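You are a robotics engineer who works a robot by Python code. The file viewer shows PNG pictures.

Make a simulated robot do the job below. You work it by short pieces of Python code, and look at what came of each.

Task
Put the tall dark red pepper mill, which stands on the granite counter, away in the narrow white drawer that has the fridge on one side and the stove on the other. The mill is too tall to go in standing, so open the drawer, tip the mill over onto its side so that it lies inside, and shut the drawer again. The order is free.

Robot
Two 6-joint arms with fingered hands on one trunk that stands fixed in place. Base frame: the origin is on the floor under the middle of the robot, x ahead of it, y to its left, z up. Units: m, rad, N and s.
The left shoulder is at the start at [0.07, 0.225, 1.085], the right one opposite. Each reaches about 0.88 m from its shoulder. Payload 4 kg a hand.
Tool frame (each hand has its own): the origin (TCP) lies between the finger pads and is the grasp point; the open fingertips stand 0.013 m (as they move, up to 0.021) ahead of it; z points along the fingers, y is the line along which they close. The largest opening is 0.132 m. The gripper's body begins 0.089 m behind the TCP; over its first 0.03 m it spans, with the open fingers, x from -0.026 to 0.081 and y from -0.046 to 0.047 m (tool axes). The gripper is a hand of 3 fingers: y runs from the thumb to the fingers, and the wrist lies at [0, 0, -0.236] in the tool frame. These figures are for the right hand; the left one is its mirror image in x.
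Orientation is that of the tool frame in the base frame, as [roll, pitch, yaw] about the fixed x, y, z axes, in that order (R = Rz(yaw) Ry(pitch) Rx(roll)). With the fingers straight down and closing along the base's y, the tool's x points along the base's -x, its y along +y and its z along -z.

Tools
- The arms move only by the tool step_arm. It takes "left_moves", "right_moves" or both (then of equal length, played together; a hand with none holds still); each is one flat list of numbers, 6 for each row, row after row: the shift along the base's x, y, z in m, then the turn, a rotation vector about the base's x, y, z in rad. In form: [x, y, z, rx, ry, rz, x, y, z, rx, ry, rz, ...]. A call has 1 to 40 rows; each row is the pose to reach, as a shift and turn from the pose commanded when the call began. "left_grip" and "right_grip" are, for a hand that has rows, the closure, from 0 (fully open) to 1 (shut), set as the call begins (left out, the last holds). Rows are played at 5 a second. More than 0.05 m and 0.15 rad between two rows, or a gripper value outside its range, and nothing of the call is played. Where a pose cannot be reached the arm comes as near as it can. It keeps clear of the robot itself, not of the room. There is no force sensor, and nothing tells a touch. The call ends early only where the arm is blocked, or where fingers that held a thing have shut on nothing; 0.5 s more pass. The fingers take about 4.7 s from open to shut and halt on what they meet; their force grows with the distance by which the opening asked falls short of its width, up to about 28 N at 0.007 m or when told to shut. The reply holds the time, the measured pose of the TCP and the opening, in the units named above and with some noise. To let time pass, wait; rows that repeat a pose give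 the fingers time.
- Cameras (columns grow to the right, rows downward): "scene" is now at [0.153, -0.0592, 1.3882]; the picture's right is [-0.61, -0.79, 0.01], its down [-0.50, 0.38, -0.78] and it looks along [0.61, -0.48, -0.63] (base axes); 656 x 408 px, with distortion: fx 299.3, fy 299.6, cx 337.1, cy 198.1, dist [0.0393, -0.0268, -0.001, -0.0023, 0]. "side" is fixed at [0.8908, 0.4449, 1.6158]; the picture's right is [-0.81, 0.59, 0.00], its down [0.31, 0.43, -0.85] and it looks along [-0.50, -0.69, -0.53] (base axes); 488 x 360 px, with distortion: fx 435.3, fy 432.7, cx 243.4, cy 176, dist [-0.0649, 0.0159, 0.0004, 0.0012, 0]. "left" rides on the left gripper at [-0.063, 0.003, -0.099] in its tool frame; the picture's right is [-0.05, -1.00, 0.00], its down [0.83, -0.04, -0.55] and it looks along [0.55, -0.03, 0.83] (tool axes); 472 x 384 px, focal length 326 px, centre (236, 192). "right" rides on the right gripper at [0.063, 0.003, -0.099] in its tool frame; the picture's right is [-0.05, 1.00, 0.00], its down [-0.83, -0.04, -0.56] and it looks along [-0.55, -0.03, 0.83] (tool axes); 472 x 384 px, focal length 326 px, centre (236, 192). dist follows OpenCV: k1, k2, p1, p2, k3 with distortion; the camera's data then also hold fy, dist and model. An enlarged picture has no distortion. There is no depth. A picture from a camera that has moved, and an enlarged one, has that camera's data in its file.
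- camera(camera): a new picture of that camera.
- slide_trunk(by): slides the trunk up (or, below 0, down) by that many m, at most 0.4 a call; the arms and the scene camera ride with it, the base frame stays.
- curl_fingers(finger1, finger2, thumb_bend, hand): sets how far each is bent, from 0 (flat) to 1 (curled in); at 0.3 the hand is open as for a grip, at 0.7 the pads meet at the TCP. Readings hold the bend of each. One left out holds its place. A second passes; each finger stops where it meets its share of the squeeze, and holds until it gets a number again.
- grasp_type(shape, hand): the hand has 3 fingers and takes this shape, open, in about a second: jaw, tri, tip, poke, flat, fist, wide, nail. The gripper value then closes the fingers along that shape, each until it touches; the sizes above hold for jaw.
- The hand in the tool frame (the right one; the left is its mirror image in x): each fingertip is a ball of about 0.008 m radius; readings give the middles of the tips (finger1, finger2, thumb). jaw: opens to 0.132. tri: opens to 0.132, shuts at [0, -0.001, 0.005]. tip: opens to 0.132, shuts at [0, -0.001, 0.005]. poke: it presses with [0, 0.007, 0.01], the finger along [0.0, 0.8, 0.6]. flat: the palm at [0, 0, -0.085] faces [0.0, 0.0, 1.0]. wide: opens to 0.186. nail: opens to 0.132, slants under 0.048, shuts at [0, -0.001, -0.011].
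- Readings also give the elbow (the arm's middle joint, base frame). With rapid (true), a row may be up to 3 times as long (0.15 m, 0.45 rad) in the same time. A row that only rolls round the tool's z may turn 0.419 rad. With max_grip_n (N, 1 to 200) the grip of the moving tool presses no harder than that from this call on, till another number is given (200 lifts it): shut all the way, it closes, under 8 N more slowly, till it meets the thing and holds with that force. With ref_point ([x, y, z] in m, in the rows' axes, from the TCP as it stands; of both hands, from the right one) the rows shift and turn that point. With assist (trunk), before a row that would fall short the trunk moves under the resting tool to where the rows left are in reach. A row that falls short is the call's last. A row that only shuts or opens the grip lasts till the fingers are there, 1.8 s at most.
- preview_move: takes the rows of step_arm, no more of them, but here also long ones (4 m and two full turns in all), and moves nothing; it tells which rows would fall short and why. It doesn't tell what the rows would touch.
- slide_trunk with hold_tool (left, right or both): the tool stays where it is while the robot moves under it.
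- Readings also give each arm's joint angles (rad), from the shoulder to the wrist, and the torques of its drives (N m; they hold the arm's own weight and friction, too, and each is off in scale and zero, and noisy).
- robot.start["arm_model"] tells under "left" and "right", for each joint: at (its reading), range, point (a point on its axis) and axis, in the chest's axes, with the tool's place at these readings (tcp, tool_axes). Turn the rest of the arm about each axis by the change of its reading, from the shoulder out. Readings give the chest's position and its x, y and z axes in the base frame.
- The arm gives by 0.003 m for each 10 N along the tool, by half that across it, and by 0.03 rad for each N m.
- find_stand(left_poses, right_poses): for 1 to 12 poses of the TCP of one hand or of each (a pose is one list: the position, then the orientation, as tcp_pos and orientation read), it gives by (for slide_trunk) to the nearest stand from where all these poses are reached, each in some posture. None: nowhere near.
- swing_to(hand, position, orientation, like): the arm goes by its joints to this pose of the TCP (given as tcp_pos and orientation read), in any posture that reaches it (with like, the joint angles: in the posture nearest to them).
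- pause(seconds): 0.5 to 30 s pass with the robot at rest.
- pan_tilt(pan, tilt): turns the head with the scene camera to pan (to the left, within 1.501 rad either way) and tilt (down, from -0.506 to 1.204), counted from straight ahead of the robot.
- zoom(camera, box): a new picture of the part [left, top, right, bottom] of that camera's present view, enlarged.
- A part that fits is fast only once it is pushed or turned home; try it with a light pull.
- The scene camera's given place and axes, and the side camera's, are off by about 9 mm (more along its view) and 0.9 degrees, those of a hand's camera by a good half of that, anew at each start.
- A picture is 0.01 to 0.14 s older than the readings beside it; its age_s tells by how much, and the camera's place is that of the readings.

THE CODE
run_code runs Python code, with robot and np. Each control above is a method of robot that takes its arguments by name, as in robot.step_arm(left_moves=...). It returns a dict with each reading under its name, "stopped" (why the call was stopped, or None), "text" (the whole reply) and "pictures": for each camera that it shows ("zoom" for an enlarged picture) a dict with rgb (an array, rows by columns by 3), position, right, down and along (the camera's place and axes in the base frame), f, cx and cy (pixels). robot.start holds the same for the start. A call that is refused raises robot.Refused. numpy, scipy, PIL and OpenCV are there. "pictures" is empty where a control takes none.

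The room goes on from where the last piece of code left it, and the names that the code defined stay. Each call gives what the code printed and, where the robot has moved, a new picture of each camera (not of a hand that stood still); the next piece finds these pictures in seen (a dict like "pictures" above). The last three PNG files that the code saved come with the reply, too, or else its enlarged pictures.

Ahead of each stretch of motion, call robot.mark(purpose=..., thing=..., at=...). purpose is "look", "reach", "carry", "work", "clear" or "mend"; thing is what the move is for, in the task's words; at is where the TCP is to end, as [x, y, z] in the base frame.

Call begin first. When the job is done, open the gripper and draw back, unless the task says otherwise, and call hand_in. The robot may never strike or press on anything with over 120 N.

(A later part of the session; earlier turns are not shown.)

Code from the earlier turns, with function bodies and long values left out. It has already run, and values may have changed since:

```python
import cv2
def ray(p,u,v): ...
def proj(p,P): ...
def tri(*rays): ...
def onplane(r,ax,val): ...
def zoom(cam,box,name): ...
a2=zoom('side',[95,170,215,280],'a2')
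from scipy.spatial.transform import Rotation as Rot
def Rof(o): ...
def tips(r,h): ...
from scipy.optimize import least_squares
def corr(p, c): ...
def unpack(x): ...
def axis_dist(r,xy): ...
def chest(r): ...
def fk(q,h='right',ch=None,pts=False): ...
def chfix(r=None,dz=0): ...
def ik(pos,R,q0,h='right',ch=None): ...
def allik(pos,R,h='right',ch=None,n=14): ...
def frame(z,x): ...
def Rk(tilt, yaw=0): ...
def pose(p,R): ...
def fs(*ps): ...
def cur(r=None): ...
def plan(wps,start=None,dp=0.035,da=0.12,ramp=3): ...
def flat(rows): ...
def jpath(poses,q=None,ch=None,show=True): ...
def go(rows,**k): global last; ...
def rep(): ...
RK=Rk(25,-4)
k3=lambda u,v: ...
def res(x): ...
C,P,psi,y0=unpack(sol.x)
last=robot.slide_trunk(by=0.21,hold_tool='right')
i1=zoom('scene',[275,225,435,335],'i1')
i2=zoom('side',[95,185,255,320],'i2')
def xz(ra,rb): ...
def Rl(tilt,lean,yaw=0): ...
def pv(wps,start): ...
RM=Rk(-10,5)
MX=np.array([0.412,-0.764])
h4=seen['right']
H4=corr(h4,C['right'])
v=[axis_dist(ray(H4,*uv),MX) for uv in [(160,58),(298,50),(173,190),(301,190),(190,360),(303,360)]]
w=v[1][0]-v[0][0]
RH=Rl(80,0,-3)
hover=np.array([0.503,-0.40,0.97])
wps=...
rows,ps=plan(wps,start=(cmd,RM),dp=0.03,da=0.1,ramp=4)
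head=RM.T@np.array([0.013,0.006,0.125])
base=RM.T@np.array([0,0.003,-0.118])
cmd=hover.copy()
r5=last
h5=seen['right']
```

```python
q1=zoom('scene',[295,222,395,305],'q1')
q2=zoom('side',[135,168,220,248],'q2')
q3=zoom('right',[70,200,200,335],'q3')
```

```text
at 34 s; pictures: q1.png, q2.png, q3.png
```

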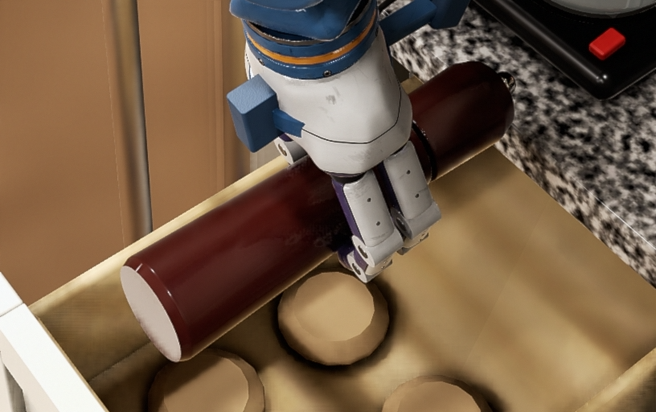

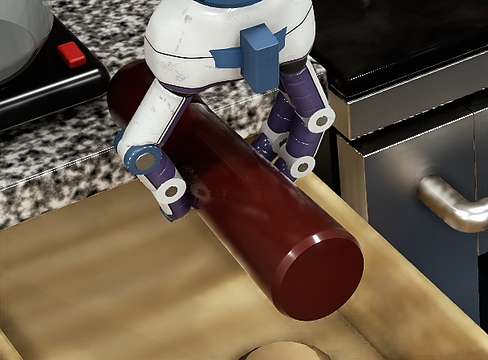

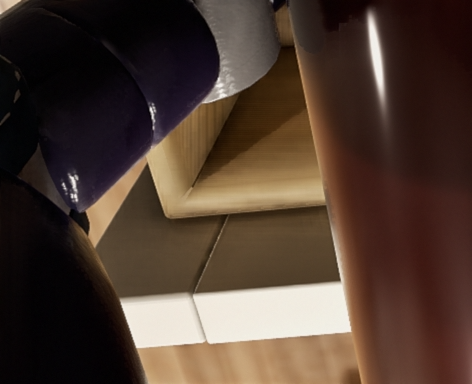

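```python
Q1,Q2,Q3,H5=corr(q1,C['scene']),corr(q2,C['side']),corr(q3,C['right']),corr(h5,C['right'])
Bc,e=tri(ray(Q1,151,313),ray(Q2,322,279));print('base',Bc,e)
# fit the axis: silhouette rays at known radius
def rad(t): return np.interp(t,[0,0.01,0.08,0.115,0.16,0.19,0.21],[0.027,0.027,0.0247,0.0238,0.022,0.0232,0.024])
sil=[(Q1,(200,205)),(Q1,(260,169)),(Q1,(230,326)),(Q1,(300,276)),(Q1,(440,73)),(Q1,(480,151)),(Q2,(250,270)),(Q2,(210,220)),(Q2,(330,215)),(Q2,(112,110)),
 (H5,(126,58)),(H5,(272,45)),(H5,(160,240)),(H5,(290,240)),(H5,(186,375)),(H5,(299,375))]
def fr(x):
    b=x[:3];a=np.array([x[3],-1,x[4]]);a/=np.linalg.norm(a);r=list((b-Bc)/0.001)
    for p,uv in sil:
        o,d=ray(p,*uv);n=np.cross(a,d);n/=np.linalg.norm(n)
        t=np.linalg.lstsq(np.c_[a,-d],o-b,rcond=None)[0][0]
        r.append((abs((o-b)@n)-rad(t))/0.001)
    return np.array(r)
so=least_squares(fr,np.r_[Bc,0,0]);print(so.x,np.round(so.fun,1))
mb=so.x[:3];ma=np.array([so.x[3],-1,so.x[4]]);ma/=np.linalg.norm(ma)
print('nut end',mb+0.243*ma,proj(Q1,mb+0.243*ma),proj(Q1,mb+0.237*ma))
print('front top inner',onplane(ray(Q3,193,293),2,0.8825),'outer',onplane(ray(Q3,207,343),2,0.8825))
print('wall top outer on plane',onplane(ray(Q3,168,218),1,-0.2655),onplane(ray(Q3,228,214),1,-0.2655))
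for z in (0.835,0.84,0.845): print('wall top inner',onplane(ray(Q3,190,190),2,z),onplane(ray(Q3,168,218),2,z))
print('floor corner',onplane(ray(H5,350,65),2,0.753))
I1,I2=corr(i1,C['scene']),corr(i2,C['side'])
print('counter edge top',onplane(ray(Q2,20,184),2,0.92),onplane(ray(Q2,90,163),2,0.92),'bottom',onplane(ray(Q2,20,222),2,0.89),onplane(ray(Q1,600,239),2,0.89),onplane(ray(Q1,520,168),2,0.89))
```

```text
base [ 0.5101 -0.2853  0.9754] [0.0008059586007834559, 0.000805958600783471]
[ 0.5247 -0.2878  0.976  -0.2366  0.1535] [ 14.7  -2.5   0.6  -2.2   2.7   9.    3.3  11.  -12.4  -7.2   4.3   5.5
  36.1  15.1  -3.8 -22.3   2.9  -7.6  10. ]
nut end [ 0.4694 -0.5217  1.0119] [565.1044  87.889 ] [555.329   92.4614]
front top inner [ 0.6121 -0.2639  0.8825] outer [ 0.6127 -0.2448  0.8825]
wall top outer on plane [ 0.6313 -0.2655  0.8484] [ 0.6114 -0.2655  0.8489]
wall top inner [ 0.6284 -0.2662  0.835 ] [ 0.6386 -0.2556  0.835 ]
wall top inner [ 0.6258 -0.2697  0.84  ] [ 0.6359 -0.2593  0.84  ]
wall top inner [ 0.6232 -0.2732  0.845 ] [ 0.6331 -0.263   0.845 ]
floor corner [-0.7282 -5.7882  0.753 ]
counter edge top [ 0.5808 -0.5441  0.92  ] [ 0.5359 -0.5392  0.92  ] bottom [ 0.5841 -0.5475  0.89  ] [ 0.4427 -0.547   0.89  ] [ 0.5077 -0.5472  0.89  ]
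at 34 s; pictures: none, as the robot has not moved
```

```python
h5=seen['right'];H5=corr(h5,C['right']);print(h5['position'])
sil=[(p if i<10 else H5,uv) for i,(p,uv) in enumerate(sil)]
so=least_squares(fr,np.r_[Bc,0,0]);print(so.x,np.round(so.fun,1))
mb=so.x[:3];ma=np.array([so.x[3],-1,so.x[4]]);ma/=np.linalg.norm(ma)
print('nut end',mb+0.243*ma,proj(Q1,mb+0.243*ma),proj(Q1,mb+0.237*ma))
print('floor edge',onplane(ray(H5,350,65),2,0.753),'disc B edge',onplane(ray(H5,317,35),2,0.763),onplane(ray(H5,280,78),2,0.763))
```

```text
[ 0.4958 -0.4454  1.0809]
[ 0.5107 -0.2856  0.9775 -0.0148  0.0378] [ 0.6 -0.2  2.1  3.6  4.4  1.3  1.4 -1.4  0.6 -0.3 -0.5 -0.4  0.2 -0.1
 -1.  -0.3  0.7 -0.4  1.3]
nut end [ 0.5071 -0.5284  0.9866] [517.5323  72.7776] [509.6584  77.8246]
floor edge [ 0.3902 -0.4177  0.753 ] disc B edge [ 0.424  -0.4471  0.763 ] [ 0.4591 -0.4137  0.763 ]
at 34 s; pictures: none, as the robot has not moved
```

```python
sil=sil[2:]
so=least_squares(fr,np.r_[Bc,0,0]);print(so.x,np.round(so.fun,1))
mb=so.x[:3];ma=np.array([so.x[3],-1,so.x[4]]);ma/=np.linalg.norm(ma)
p5_,R5=cur(r5)
mb_t=R5.T@(mb-p5_);ma_t=R5.T@ma;print(mb_t,ma_t)
RL=Rl(83.5,3,-2.3)
print('axis',RL@ma_t)
mid_t=mb_t+0.115*ma_t
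lay=np.array([0.5097,-0.4035,0.7835])-RL@mid_t;print('lay',lay,'base',lay+RL@mb_t,'nut',lay+RL@(mb_t+0.243*ma_t))
print(lay+np.array(r5['right_fingertips'])@RL.T)
wps=[(lay+[0,0,0.14],Rl(82.5,1.5,-2.6)),(lay+[0,0,0.012],RL)]
rows,ps=plan(wps,start=(cmd,RH),dp=0.02,da=0.1,ramp=3)
jpath(ps+[(lay,RL)])
for p_,R_ in ps: print('base',p_+R_@mb_t,'nut',p_+R_@(mb_t+0.243*ma_t),'cam',p_+R_@[0.081,0,-0.089])
print(robot.preview_move(right_moves=flat(list(rows)+[rows[-1]-[0,0,0.012,0,0,0]]))['text'])
```

```text
[ 0.5099 -0.2854  0.9759 -0.0111  0.0401] [-0.2 -0.   0.5 -0.   0.3 -0.8 -0.  -0.4 -0.6 -0.2 -0.3  0.4 -1.1  0.6
  0.4  0.7  0.7]
[-0.1123 -0.0016 -0.0244] [ 0.9896 -0.0407  0.1382]
axis [ 0.0018 -0.9997 -0.0231]
lay [ 0.5039 -0.4028  0.7746] base [ 0.5095 -0.2885  0.7862] nut [ 0.5099 -0.5315  0.7805]
[[ 0.4849 -0.4143  0.7712]
 [ 0.4863 -0.3904  0.7668]
 [ 0.5402 -0.4055  0.7729]]
[ 0.503 -0.4    0.964] [ 2.32  0.51  0.    1.81 -0.99 -0.6  -2.61] 0.0 wrist [ 0.5  -0.36  1.2 ] elbow [ 0.32 -0.38  1.46]
[ 0.503 -0.401  0.952] [ 2.29  0.52  0.    1.8  -1.   -0.56 -2.61] 0.0 wrist [ 0.5  -0.36  1.18] elbow [ 0.33 -0.39  1.45]
[ 0.504 -0.402  0.933] [ 2.24  0.53  0.    1.78 -1.01 -0.52 -2.61] 0.0 wrist [ 0.5  -0.37  1.17] elbow [ 0.33 -0.39  1.44]
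[ 0.504 -0.403  0.915] [ 2.19  0.52  0.    1.76 -1.02 -0.47 -2.6 ] 0.0 wrist [ 0.5  -0.37  1.15] elbow [ 0.34 -0.39  1.43]
[ 0.504 -0.403  0.897] [ 2.14  0.51  0.    1.74 -1.02 -0.43 -2.59] 0.0 wrist [ 0.5  -0.37  1.13] elbow [ 0.35 -0.38  1.41]
[ 0.504 -0.403  0.878] [ 2.08  0.5   0.    1.71 -1.02 -0.38 -2.58] 0.0 wrist [ 0.5  -0.37  1.11] elbow [ 0.36 -0.38  1.4 ]
[ 0.504 -0.403  0.86 ] [ 2.02  0.49  0.    1.68 -1.02 -0.34 -2.58] 0.0 wrist [ 0.5  -0.37  1.09] elbow [ 0.37 -0.38  1.39]
[ 0.504 -0.403  0.842] [ 1.97  0.47  0.    1.65 -1.   -0.31 -2.58] 0.0 wrist [ 0.49 -0.37  1.08] elbow [ 0.37 -0.37  1.37]
[ 0.504 -0.403  0.823] [ 1.91  0.45  0.    1.61 -0.98 -0.27 -2.59] 0.0 wrist [ 0.49 -0.38  1.06] elbow [ 0.38 -0.37  1.36]
[ 0.504 -0.403  0.805] [ 1.85  0.44  0.    1.57 -0.94 -0.24 -2.61] 0.0 wrist [ 0.49 -0.38  1.04] elbow [ 0.39 -0.36  1.34]
[ 0.504 -0.403  0.793] [ 1.81  0.42  0.    1.54 -0.9  -0.22 -2.64] 0.0 wrist [ 0.49 -0.38  1.03] elbow [ 0.39 -0.36  1.33]
[ 0.504 -0.403  0.787] [ 1.79  0.42  0.    1.52 -0.88 -0.22 -2.65] 0.0 wrist [ 0.49 -0.38  1.02] elbow [ 0.39 -0.36  1.32]
[ 0.504 -0.403  0.775] [ 1.75  0.41  0.    1.49 -0.83 -0.2  -2.69] 0.0 wrist [ 0.49 -0.38  1.01] elbow [ 0.39 -0.35  1.31]
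base [ 0.5106 -0.2858  0.9691] nut [ 0.508  -0.5287  0.9764] cam [ 0.4995 -0.4652  1.0652]
base [ 0.5106 -0.2867  0.9583] nut [ 0.5084 -0.5296  0.9627] cam [ 0.4991 -0.4673  1.0522]
base [ 0.5106 -0.2879  0.9418] nut [ 0.509  -0.5309  0.9424] cam [ 0.4987 -0.4699  1.0328]
base [ 0.5105 -0.2884  0.9246] nut [ 0.5094 -0.5314  0.923 ] cam [ 0.4982 -0.4713  1.0138]
base [ 0.5102 -0.2884  0.9067] nut [ 0.5095 -0.5314  0.9041] cam [ 0.4978 -0.4717  0.9951]
base [ 0.5101 -0.2885  0.8888] nut [ 0.5096 -0.5314  0.8853] cam [ 0.4973 -0.472   0.9765]
base [ 0.5099 -0.2885  0.8709] nut [ 0.5097 -0.5314  0.8666] cam [ 0.4969 -0.4724  0.9579]
base [ 0.5097 -0.2885  0.8528] nut [ 0.5098 -0.5315  0.848 ] cam [ 0.4965 -0.4726  0.9394]
base [ 0.5096 -0.2885  0.8347] nut [ 0.5099 -0.5315  0.8294] cam [ 0.4962 -0.4728  0.9209]
base [ 0.5095 -0.2885  0.8165] nut [ 0.5099 -0.5315  0.8109] cam [ 0.4961 -0.4729  0.9024]
base [ 0.5095 -0.2885  0.8043] nut [ 0.5099 -0.5315  0.7987] cam [ 0.496  -0.4729  0.8902]
base [ 0.5095 -0.2885  0.7982] nut [ 0.5099 -0.5315  0.7925] cam [ 0.496  -0.4729  0.884 ]
every row is in reach
right fingertips at the last pose, as now bent (base frame): [[0.485, -0.414, 0.772], [0.486, -0.391, 0.768], [0.539, -0.405, 0.773]]
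at 34 s; pictures: scene, side
```

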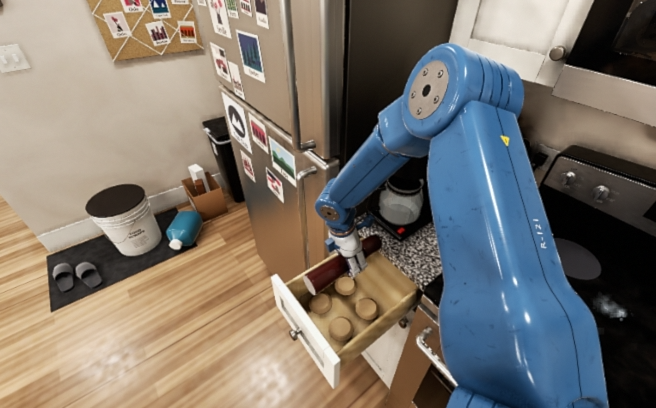

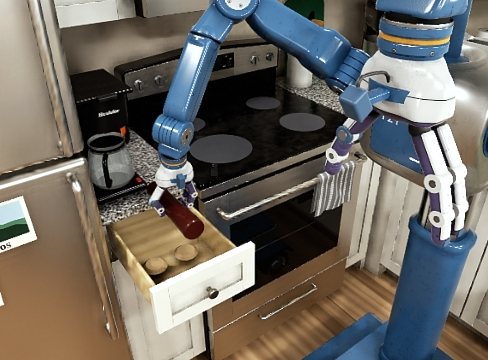

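```python
robot.mark(purpose='carry',thing='dark red pepper mill (lay it in the drawer)',at=[round(float(v),4) for v in lay])
go(rows);cmd=lay+[0,0,0.012];print(cmd)
p_,R_=cur();print('base',p_+R_@mb_t,'nut',p_+R_@(mb_t+0.243*ma_t))
u1=zoom('scene',[275,245,425,365],'u1')
u2=zoom('side',[110,190,250,300],'u2')
```

```text
stopped None t 36.6
  right_tcp_pos [0.5035, -0.4026, 0.7873]
  right_orientation [-3.097, -0.103, -1.616]
  right_width 0.0389
  right_bend [0.65, 0.64, 0.53]
  right_fingertips [[0.0119, 0.0187, 0.0038], [-0.0123, 0.0185, 0.0054], [0.0009, -0.0362, 0.0037]]
  right_joint angles [1.792, 0.426, 0.0, 1.517, -0.803, -0.227, -2.738]
  right_joint torques [15.3, -2.71, 0.57, -3.54, 0.05, 0.0, 0.21]
  chest position [0.0249, -0.0009, 1.2945]
  chest axes [[0.9998, 0.0001, -0.0194], [-0.0001, 1.0, 0.0002], [0.0194, -0.0002, 0.9998]]
[ 0.5039 -0.4028  0.7866]
base [ 0.5092 -0.2885  0.8001] nut [ 0.5096 -0.5313  0.7919]
at 37 s; pictures: scene, right, side, u1.png, u2.png
```

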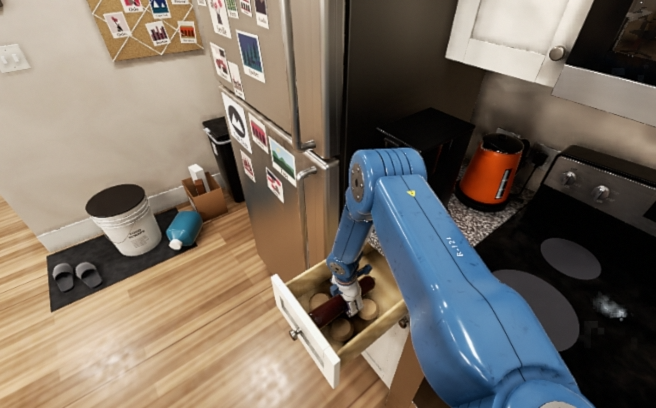

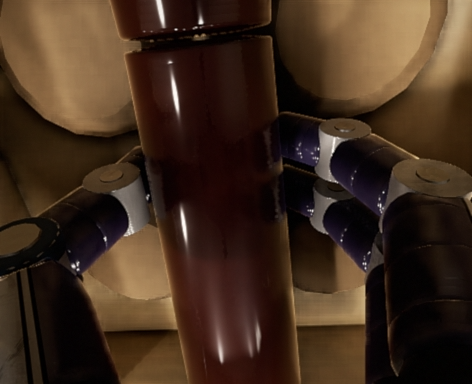

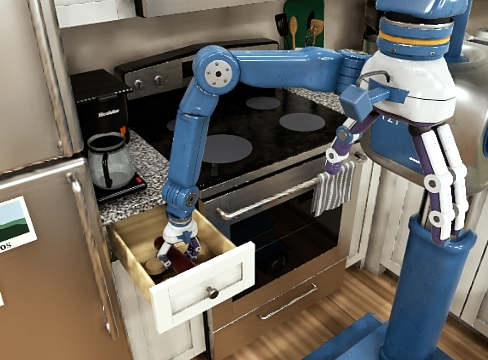

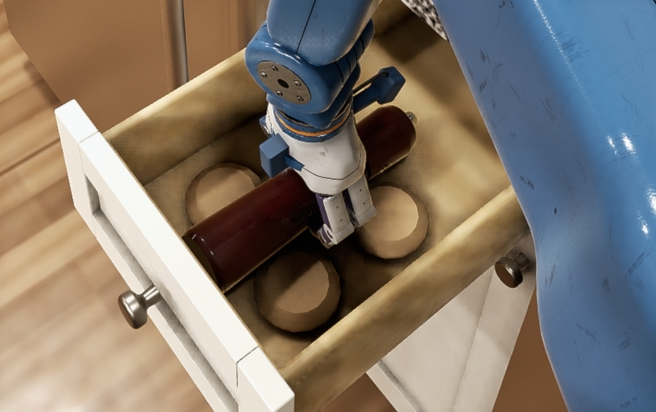

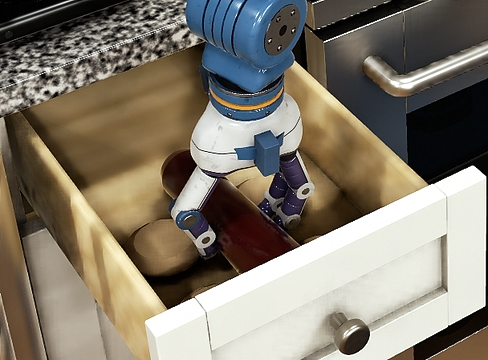

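```python
H6=corr(seen['right'],C['right'])
def circ(pts,z):
    X=np.array([onplane(ray(H6,*uv),2,z)[:2] for uv in pts]);A=np.c_[2*X,np.ones(len(X))];c=np.linalg.lstsq(A,(X**2).sum(1),rcond=None)[0];return c[:2],np.sqrt(c[2]+c[:2]@c[:2])
print('B',circ([(448,8),(430,58),(385,105),(340,119),(295,110),(279,88)],0.763),'A',circ([(3,70),(38,113),(75,133),(110,137),(135,130)],0.763))
go([[0,0,-d,0,0,0] for d in (0.004,0.008,0.011,0.0125)]);cmd=cmd-[0,0,0.0125];print(cmd)
p_,R_=cur();print('base',p_+R_@mb_t,'nut',p_+R_@(mb_t+0.243*ma_t))
u3=zoom('scene',[275,245,425,365],'u3')
u4=zoom('side',[130,215,220,290],'u4')
```

```text
B (array([ 0.4588, -0.4459]), np.float64(0.03392632701335211)) A (array([ 0.5623, -0.448 ]), np.float64(0.03635500267754362))
stopped None t 37.9
  right_tcp_pos [0.5037, -0.4024, 0.7761]
  right_orientation [-3.096, -0.105, -1.617]
  right_width 0.039
  right_bend [0.65, 0.64, 0.53]
  right_fingertips [[0.0115, 0.0166, 0.0041], [-0.0123, 0.0185, 0.0054], [0.0009, -0.0362, 0.0037]]
  right_joint angles [1.752, 0.415, 0.0, 1.484, -0.754, -0.213, -2.775]
  right_joint torques [13.78, -2.28, 0.58, -4.64, 0.0, -0.07, 0.15]
  chest position [0.0245, -0.0004, 1.2945]
  chest axes [[0.9998, 0.0001, -0.0191], [-0.0001, 1.0, -0.0002], [0.0191, 0.0002, 0.9998]]
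[ 0.5039 -0.4028  0.7741]
base [ 0.5095 -0.2883  0.7886] nut [ 0.5096 -0.5311  0.7809]
at 38 s; pictures: scene, right, side, u3.png, u4.png
```

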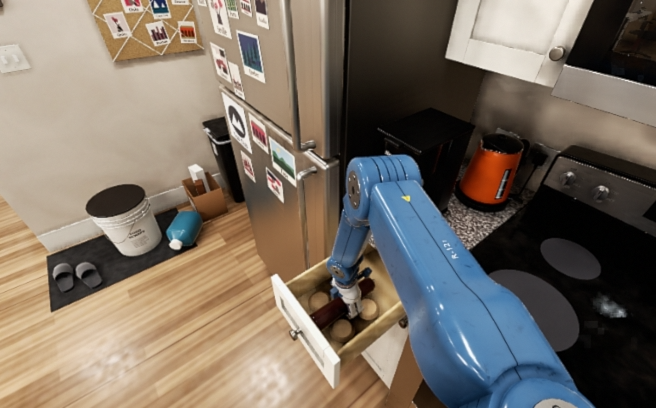

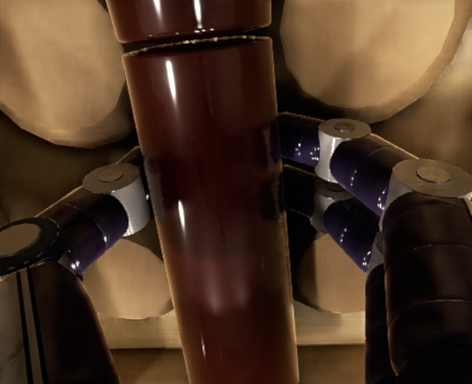

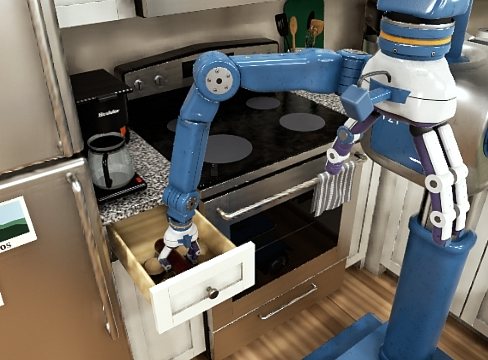

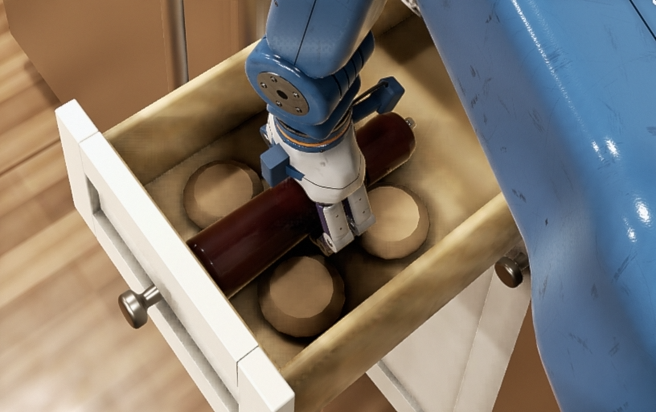

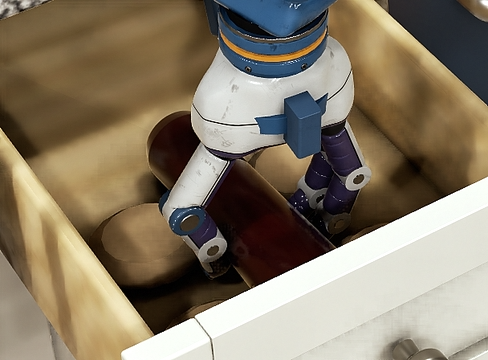

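```python
RL2=Rl(82.5,3,-2.3);rv=Rot.from_matrix(RL2@RL.T).as_rotvec()
go([np.r_[0,0,-0.002,rv*0.5],np.r_[0,0,-0.004,rv]]);cmd=cmd-[0,0,0.004];print(cmd)
p_,R_=cur();print('base',p_+R_@mb_t,'nut',p_+R_@(mb_t+0.243*ma_t))
robot.mark(purpose='clear',thing='dark red pepper mill (let go in the drawer)',at=[0.51,-0.39,0.93])
go([[0,0,0,0,0,0],[0.001,0,0.0005,0,0,0],[0.003,0,0.002,0,0,0],[0.005,0,0.004,0,0,0],[0.006,0,0.006,0,0,0]],right_grip=0.53);cmd=cmd+[0.006,0,0.006];print(cmd)
u5=zoom('scene',[275,245,425,365],'u5')
u6=zoom('side',[130,215,220,290],'u6')
```

```text
stopped None t 38.7
  right_tcp_pos [0.5042, -0.4023, 0.7758]
  right_orientation [-3.095, -0.118, -1.621]
  right_width 0.0393
  right_bend [0.65, 0.65, 0.53]
  right_fingertips [[0.0115, 0.0166, 0.0041], [-0.0116, 0.0168, 0.0036], [0.0009, -0.0362, 0.0037]]
  right_joint angles [1.747, 0.403, 0.0, 1.478, -0.798, -0.22, -2.716]
  right_joint torques [11.51, -3.53, -1.09, -1.47, 0.15, 0.28, 0.27]
  chest position [0.0232, 0.0003, 1.2948]
  chest axes [[0.9998, 0.0001, -0.0182], [-0.0001, 1.0, -0.0004], [0.0182, 0.0004, 0.9998]]
[ 0.5039 -0.4028  0.7701]
base [ 0.5104 -0.288   0.7869] nut [ 0.5096 -0.531   0.7823]
stopped None t 41.4
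  right_tcp_pos [0.5092, -0.4033, 0.7788]
  right_orientation [-3.099, -0.122, -1.616]
  right_width 0.061
  right_bend [0.51, 0.52, 0.51]
  right_fingertips [[0.0113, 0.039, 0.0048], [-0.0116, 0.0371, 0.0053], [0.0, -0.0405, 0.0038]]
  right_joint angles [1.752, 0.4, 0.0, 1.47, -0.77, -0.234, -2.747]
  right_joint torques [15.39, -2.88, 1.59, -3.67, 0.28, 0.1, 0.27]
  chest position [0.0243, -0.0006, 1.2937]
  chest axes [[0.9998, 0.0, -0.0193], [0.0, 1.0, 0.0001], [0.0193, -0.0001, 0.9998]]
[ 0.5099 -0.4028  0.7761]
at 41 s; pictures: scene, right, side, u5.png, u6.png
```

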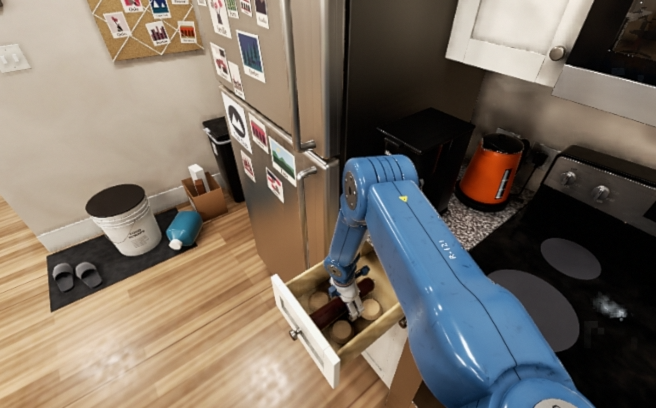

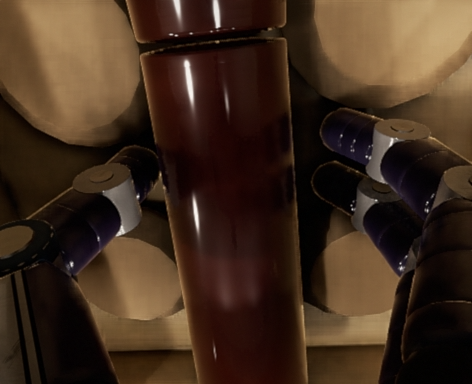

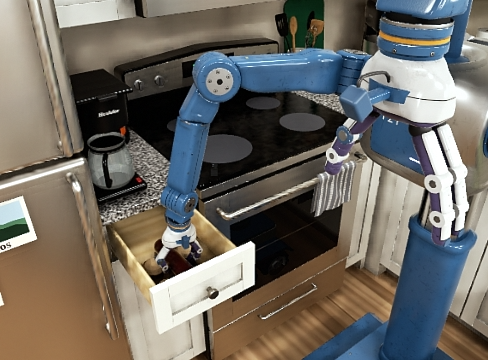

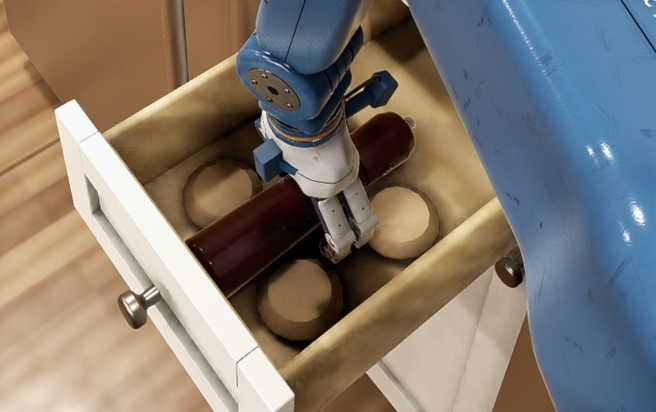

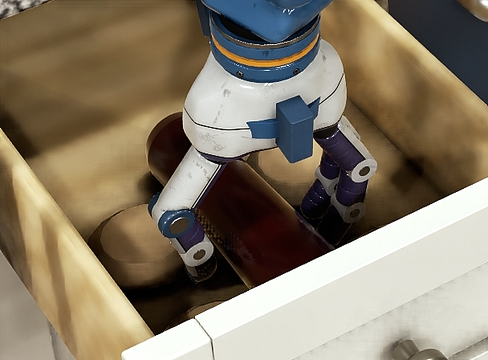

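```python
RP=Rk(31,-5);prep=np.array([0.506,-0.221,0.822])
wps=[((0.511,-0.401,0.85),Rl(80,2,-3)),((0.516,-0.34,0.915),Rk(70,-6)),((0.525,-0.258,0.92),Rk(60,-12)),((0.526,-0.214,0.885),Rk(49,-14)),((0.511,-0.214,0.84),Rk(37,-9)),(prep,RP)]
rows,ps=plan(wps,start=(cmd,RL2),dp=0.028,da=0.1,ramp=3)
o=jpath(ps);print(len(rows))
tp=np.array(last['right_fingertips'])
def dbox(X,lo,hi): return np.linalg.norm(np.maximum(0,np.maximum(np.array(lo)-X,X-np.array(hi))),axis=-1)
print([round(float(dbox(p_+tp@R_.T,[0.36,-0.266,0.74],[0.651,-0.247,0.883]).min()),3) for p_,R_ in ps])
print([round(float(dbox(p_+tp@R_.T,[0.49,-0.247,0.798],[0.52,-0.22,0.828]).min()),3) for p_,R_ in ps])
print(robot.preview_move(right_moves=flat(rows))['text'])
```

```text
[ 0.51  -0.403  0.785] [ 1.78  0.4   0.    1.5  -0.87 -0.23 -2.65] 0.0 wrist [ 0.5  -0.37  1.02] elbow [ 0.39 -0.35  1.32]
[ 0.51  -0.403  0.803] [ 1.84  0.41  0.    1.54 -0.93 -0.26 -2.6 ] 0.0 wrist [ 0.5  -0.37  1.04] elbow [ 0.39 -0.35  1.34]
[ 0.511 -0.402  0.831] [ 1.92  0.42  0.    1.6  -1.   -0.31 -2.53] 0.0 wrist [ 0.5  -0.36  1.06] elbow [ 0.38 -0.36  1.36]
[ 0.511 -0.4    0.858] [ 2.    0.41  0.    1.66 -1.04 -0.38 -2.48] 0.0 wrist [ 0.51 -0.36  1.09] elbow [ 0.38 -0.35  1.38]
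[ 0.512 -0.386  0.882] [ 2.06  0.35  0.    1.7  -1.05 -0.43 -2.41] 0.0 wrist [ 0.51 -0.33  1.11] elbow [ 0.38 -0.34  1.4 ]
[ 0.514 -0.367  0.902] [ 2.1   0.26  0.    1.74 -1.   -0.48 -2.35] 0.0 wrist [ 0.52 -0.3   1.13] elbow [ 0.38 -0.31  1.42]
[ 0.516 -0.343  0.914] [ 2.11  0.13  0.    1.74 -0.91 -0.52 -2.31] 0.0 wrist [ 0.52 -0.26  1.14] elbow [ 0.39 -0.27  1.43]
[ 0.519 -0.316  0.917] [ 2.09 -0.    0.    1.71 -0.79 -0.57 -2.29] 0.0 wrist [ 0.53 -0.23  1.13] elbow [ 0.39 -0.23  1.42]
[ 0.522 -0.289  0.919] [ 2.07 -0.12  0.    1.66 -0.68 -0.63 -2.27] 0.0 wrist [ 0.54 -0.19  1.13] elbow [ 0.39 -0.19  1.41]
[ 0.525 -0.262  0.92 ] [ 2.04 -0.23  0.    1.59 -0.58 -0.72 -2.24] 0.0 wrist [ 0.55 -0.15  1.13] elbow [ 0.39 -0.15  1.4 ]
[ 0.526 -0.236  0.912] [ 1.97 -0.32  0.    1.49 -0.54 -0.83 -2.19] 0.0 wrist [ 0.56 -0.11  1.11] elbow [ 0.39 -0.13  1.38]
[ 0.526 -0.217  0.893] [ 1.86 -0.37  0.    1.35 -0.56 -0.97 -2.12] 0.0 wrist [ 0.56 -0.07  1.08] elbow [ 0.39 -0.11  1.34]
[ 0.524 -0.214  0.872] [ 1.74 -0.39  0.    1.23 -0.65 -1.08 -2.05] 0.0 wrist [ 0.56 -0.05  1.04] elbow [ 0.39 -0.1   1.31]
[ 0.516 -0.214  0.853] [ 1.63 -0.4   0.    1.15 -0.74 -1.16 -2.  ] 0.001 wrist [ 0.55 -0.04  1.01] elbow [ 0.39 -0.1   1.28]
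[ 0.51  -0.215  0.835] [ 1.52 -0.4   0.    1.04 -0.84 -1.25 -1.97] 0.0044 wrist [ 0.54 -0.02  0.97] elbow [ 0.39 -0.1   1.24]
[ 0.507 -0.219  0.826] [ 1.46 -0.4   0.    1.   -0.91 -1.3  -1.96] 0.004 wrist [ 0.53 -0.02  0.95] elbow [ 0.38 -0.1   1.22]
[ 0.506 -0.221  0.822] [ 1.43 -0.4   0.    0.98 -0.95 -1.32 -1.95] 0.0033 wrist [ 0.52 -0.02  0.94] elbow [ 0.38 -0.1   1.22]
17
[0.124, 0.124, 0.123, 0.121, 0.108, 0.089, 0.068, 0.045, 0.028, 0.027, 0.025, 0.019, 0.021, 0.023, 0.024, 0.021, 0.019]
[0.146, 0.144, 0.143, 0.143, 0.136, 0.126, 0.114, 0.098, 0.086, 0.082, 0.073, 0.056, 0.038, 0.023, 0.021, 0.021, 0.021]
every row is in reach
right fingertips at the last pose, as now bent (base frame): [[0.465, -0.228, 0.83], [0.468, -0.216, 0.81], [0.545, -0.228, 0.821]]
at 41 s; pictures: scene, side
```

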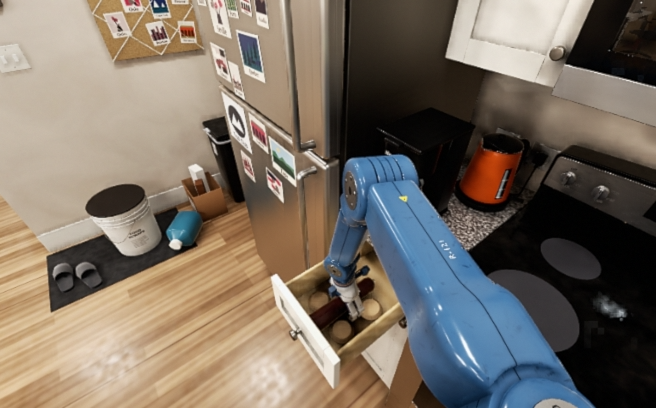

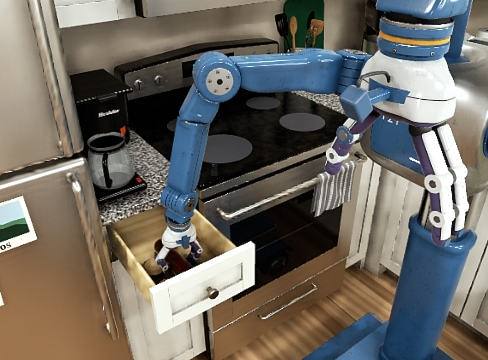

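```python
RP=Rk(30,-9);prep=np.array([0.507,-0.220,0.82])
wps=[((0.511,-0.401,0.85),Rl(80,2,-3)),((0.516,-0.34,0.918),Rk(70,-6)),((0.525,-0.256,0.924),Rk(60,-12)),((0.527,-0.212,0.888),Rk(49,-15)),((0.512,-0.213,0.84),Rk(37,-13)),(prep,RP)]
rows,ps=plan(wps,start=(cmd,RL2),dp=0.028,da=0.1,ramp=3)
o=jpath(ps,show=False);print([(round(float(q[1]),3),round(float(e),4)) for q,e in o[-7:]])
cl=[round(float(dbox(p_+tp@R_.T,[0.36,-0.266,0.74],[0.651,-0.247,0.883]).min()),3) for p_,R_ in ps];print(cl)
t=robot.preview_move(right_moves=flat(rows))['text'];print(t)
if t.startswith('every') and max(e for q,e in o)<0.002 and min(cl)>=0.017:
    robot.mark(purpose='reach',thing='front of the narrow white drawer',at=prep.tolist())
    go(rows);cmd=prep.copy()
    v1=zoom('scene',[275,235,435,365],'v1')
    v2=zoom('side',[100,190,260,320],'v2')
```

```text
[(-0.321, 0.0), (-0.372, 0.0), (-0.384, 0.0), (-0.39, 0.0), (-0.391, 0.0), (-0.389, 0.0), (-0.388, 0.0)]
[0.124, 0.124, 0.123, 0.121, 0.108, 0.09, 0.069, 0.047, 0.031, 0.031, 0.03, 0.022, 0.022, 0.022, 0.021, 0.019, 0.017]
every row is in reach
right fingertips at the last pose, as now bent (base frame): [[0.466, -0.224, 0.829], [0.47, -0.213, 0.808], [0.545, -0.23, 0.819]]
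stopped None t 45.7
  right_tcp_pos [0.5058, -0.2219, 0.8207]
  right_orientation [3.139, -1.048, -1.731]
  right_width 0.062
  right_bend [0.51, 0.51, 0.51]
  right_fingertips [[0.0113, 0.039, 0.0048], [-0.0122, 0.0386, 0.0054], [0.0, -0.0405, 0.0038]]
  right_joint angles [1.384, -0.387, 0.0, 0.883, -0.913, -1.396, -1.962]
  right_joint torques [14.16, -2.93, 0.35, -4.38, -0.29, -0.83, 0.33]
  chest position [0.0241, -0.0005, 1.2938]
  chest axes [[0.9998, 0.0001, -0.0191], [-0.0001, 1.0, 0.0], [0.0191, 0.0, 0.9998]]
at 46 s; pictures: scene, right, side, v1.png, v2.png
```

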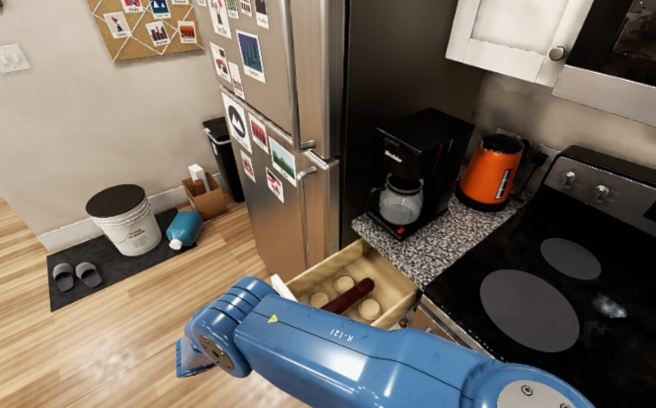

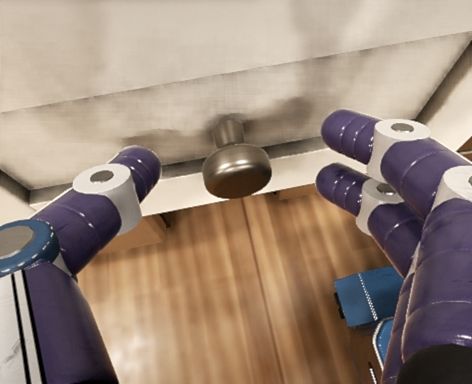

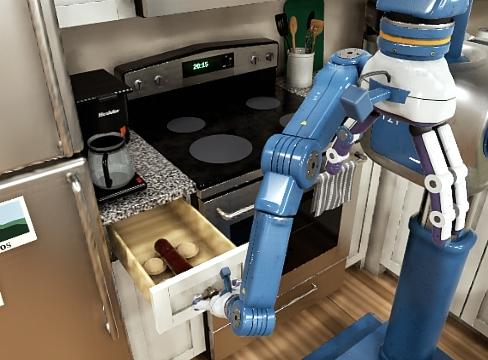

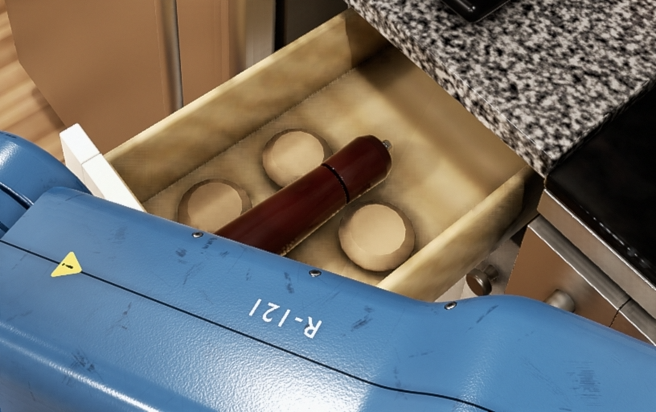

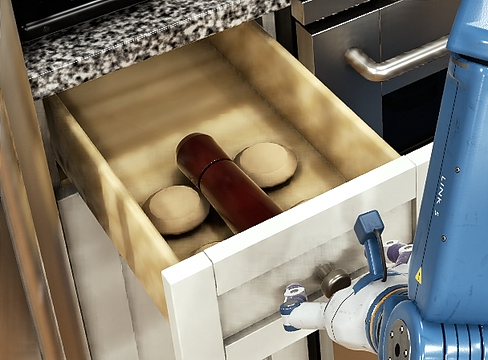

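```python
V1,V2=corr(v1,C['scene']),corr(v2,C['side'])
print('A',tri(ray(V1,297,159),ray(V2,176,210)),'B',tri(ray(V1,377,237),ray(V2,265,165)))
tgt=np.array([0.506,-0.5585,0.814])
rows,ps=plan([((0.5065,-0.30,0.816),RK),(tgt+[0,0.005,0],RK)],start=(cmd,RP),dp=0.024,da=0.1,ramp=5)
rows=list(rows)+[rows[-1]+[0,-0.003,0,0,0,0],rows[-1]+[0,-0.005,0,0,0,0]]
print(np.round(np.diff(np.r_[0,np.array(rows)[:,1]]),4))
o=jpath(ps,show=False);print(max(e for q,e in o),min(q[1] for q,e in o))
t=robot.preview_move(right_moves=flat(rows))['text'];print(t)
if t.startswith('every'):
    robot.mark(purpose='work',thing='narrow white drawer (push it shut)',at=tgt.tolist())
    go(rows);cmd=tgt.copy();print(tips(last,'right'))
    w2=zoom('side',[95,170,215,280],'w2')
    w1=zoom('right',[0,120,200,300],'w1')
```

```text
A (array([ 0.563 , -0.4508,  0.7637]), [0.0007164761379089971, 0.0007164761379086844]) B (array([ 0.4523, -0.4577,  0.7626]), [0.0014905769712214027, 0.0014905769712217046])
[-0.0048 -0.0095 -0.0143 -0.019  -0.0238 -0.0238 -0.0238 -0.0238 -0.0238
 -0.0238 -0.0238 -0.0238 -0.0238 -0.0238 -0.0191 -0.0143 -0.0095 -0.0048
 -0.003  -0.002 ]
1.8423762364977153e-08 -0.3823077411684408
every row is in reach
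right fingertips at the last pose, as now bent (base frame): [[0.466, -0.565, 0.824], [0.466, -0.555, 0.802], [0.545, -0.565, 0.813]]
stopped None t 50.0
  right_tcp_pos [0.5061, -0.554, 0.8167]
  right_orientation [3.137, -1.134, -1.627]
  right_width 0.0619
  right_bend [0.51, 0.51, 0.51]
  right_fingertips [[0.0117, 0.0403, 0.0048], [-0.0122, 0.0386, 0.0054], [0.0, -0.0405, 0.0038]]
  right_joint angles [1.407, 0.234, 0.0, 1.073, -1.569, -1.065, -1.927]
  right_joint torques [14.61, 6.33, 0.11, -5.17, -0.75, -2.37, 0.32]
  chest position [0.0258, 0.0021, 1.2949]
  chest axes [[0.9998, 0.0001, -0.0192], [-0.0001, 1.0, -0.002], [0.0192, 0.002, 0.9998]]
[[ 0.4653 -0.5609  0.8253]
 [ 0.4676 -0.5514  0.8034]
 [ 0.5463 -0.5599  0.815 ]]
at 50 s; pictures: scene, right, side, w2.png, w1.png
```

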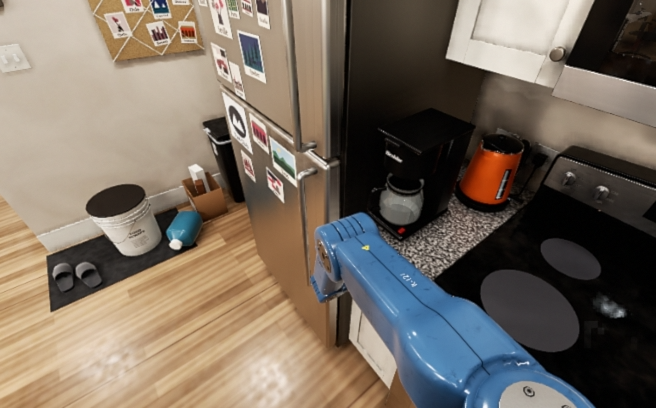

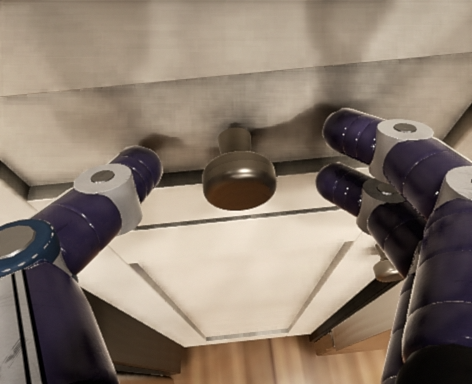

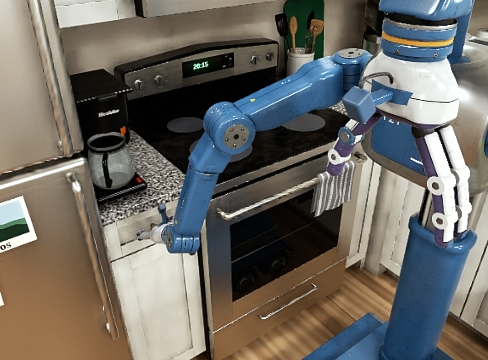

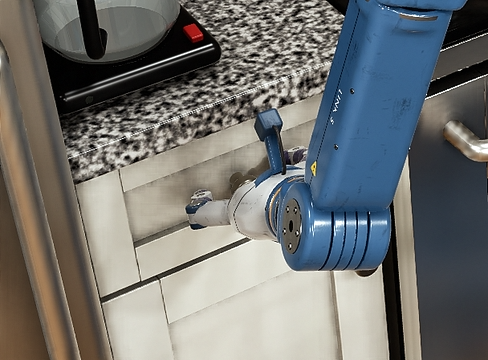

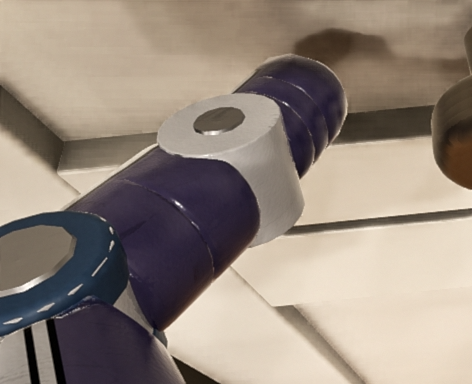

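```python
def shift(pa,pb,box):
    l,t,r,b=box
    A=cv2.cvtColor(pa['rgb'],cv2.COLOR_RGB2GRAY).astype(np.float32);B=cv2.cvtColor(pb['rgb'],cv2.COLOR_RGB2GRAY).astype(np.float32)
    W=np.array([[1,0,l],[0,1,t]],np.float32)
    cc,W=cv2.findTransformECC(A[t:b,l:r],B,W,cv2.MOTION_TRANSLATION);return np.array([W[0,2]-l,W[1,2]-t]),cc
sd=shift(a2,w2,(108,178,150,275));print('drawer front',sd,'counter',shift(a2,w2,(100,100,220,140)),'mm per px',1.33/a2['f']*1000)
if np.linalg.norm(sd[0])<1.2:
    end=np.array([0.51,-0.40,0.90])
    rows,ps=plan([(cmd+[0,0.03,0.008],RK),(end,RK)],start=(cmd,RK),dp=0.03,ramp=3)
    robot.mark(purpose='clear',thing='narrow white drawer',at=end.tolist())
    go(rows,right_grip=0.0);cmd=end
    x2=zoom('side',[95,170,215,280],'x2');print(shift(a2,x2,(108,178,150,275)))
```

```text
drawer front (array([0.066 , 0.0358], dtype=float32), 0.9401794912798324) counter (array([-0.0861, -0.0927], dtype=float32), 0.7972914193875948) mm per px 0.9512230010012874
stopped None t 52.2
  right_tcp_pos [0.5092, -0.3981, 0.8996]
  right_orientation [3.139, -1.138, -1.642]
  right_width 0.1311
  right_bend [0.3, 0.3, 0.3]
  right_fingertips [[0.0116, 0.0733, 0.0045], [-0.0117, 0.0742, 0.0051], [0.0002, -0.0741, 0.0041]]
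  right_joint angles [1.702, -0.101, 0.0, 1.429, -1.288, -1.183, -1.843]
  right_joint torques [14.62, 0.78, 0.22, -2.83, -0.13, -0.8, 0.07]
  chest position [0.0249, 0.0, 1.2953]
  chest axes [[0.9998, 0.0001, -0.0191], [-0.0001, 1.0, 0.0], [0.0191, 0.0, 0.9998]]
(array([-0.2399,  0.0813], dtype=float32), 0.913154612036348)
at 52 s; pictures: scene, right, side, x2.png
```

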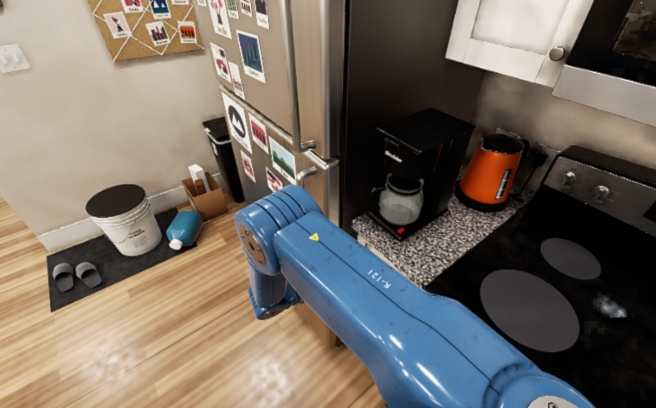

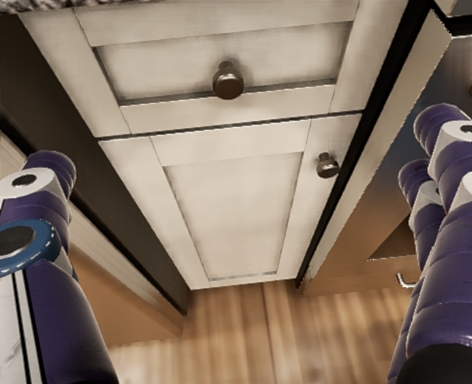

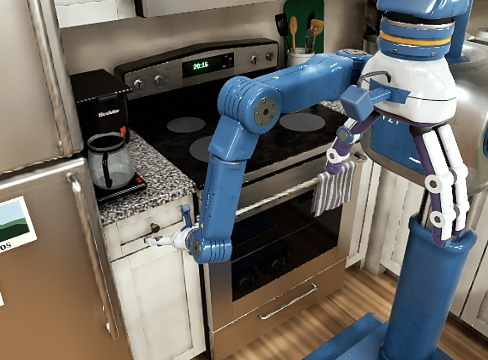

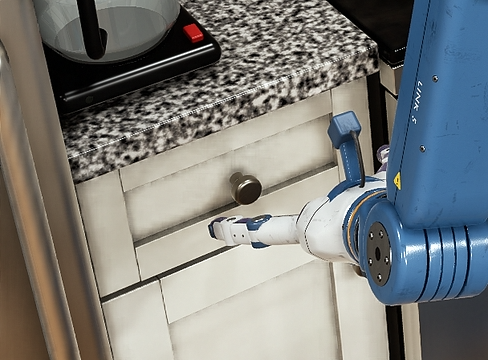

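Request:
hand_in()

```text
Handed in.
```

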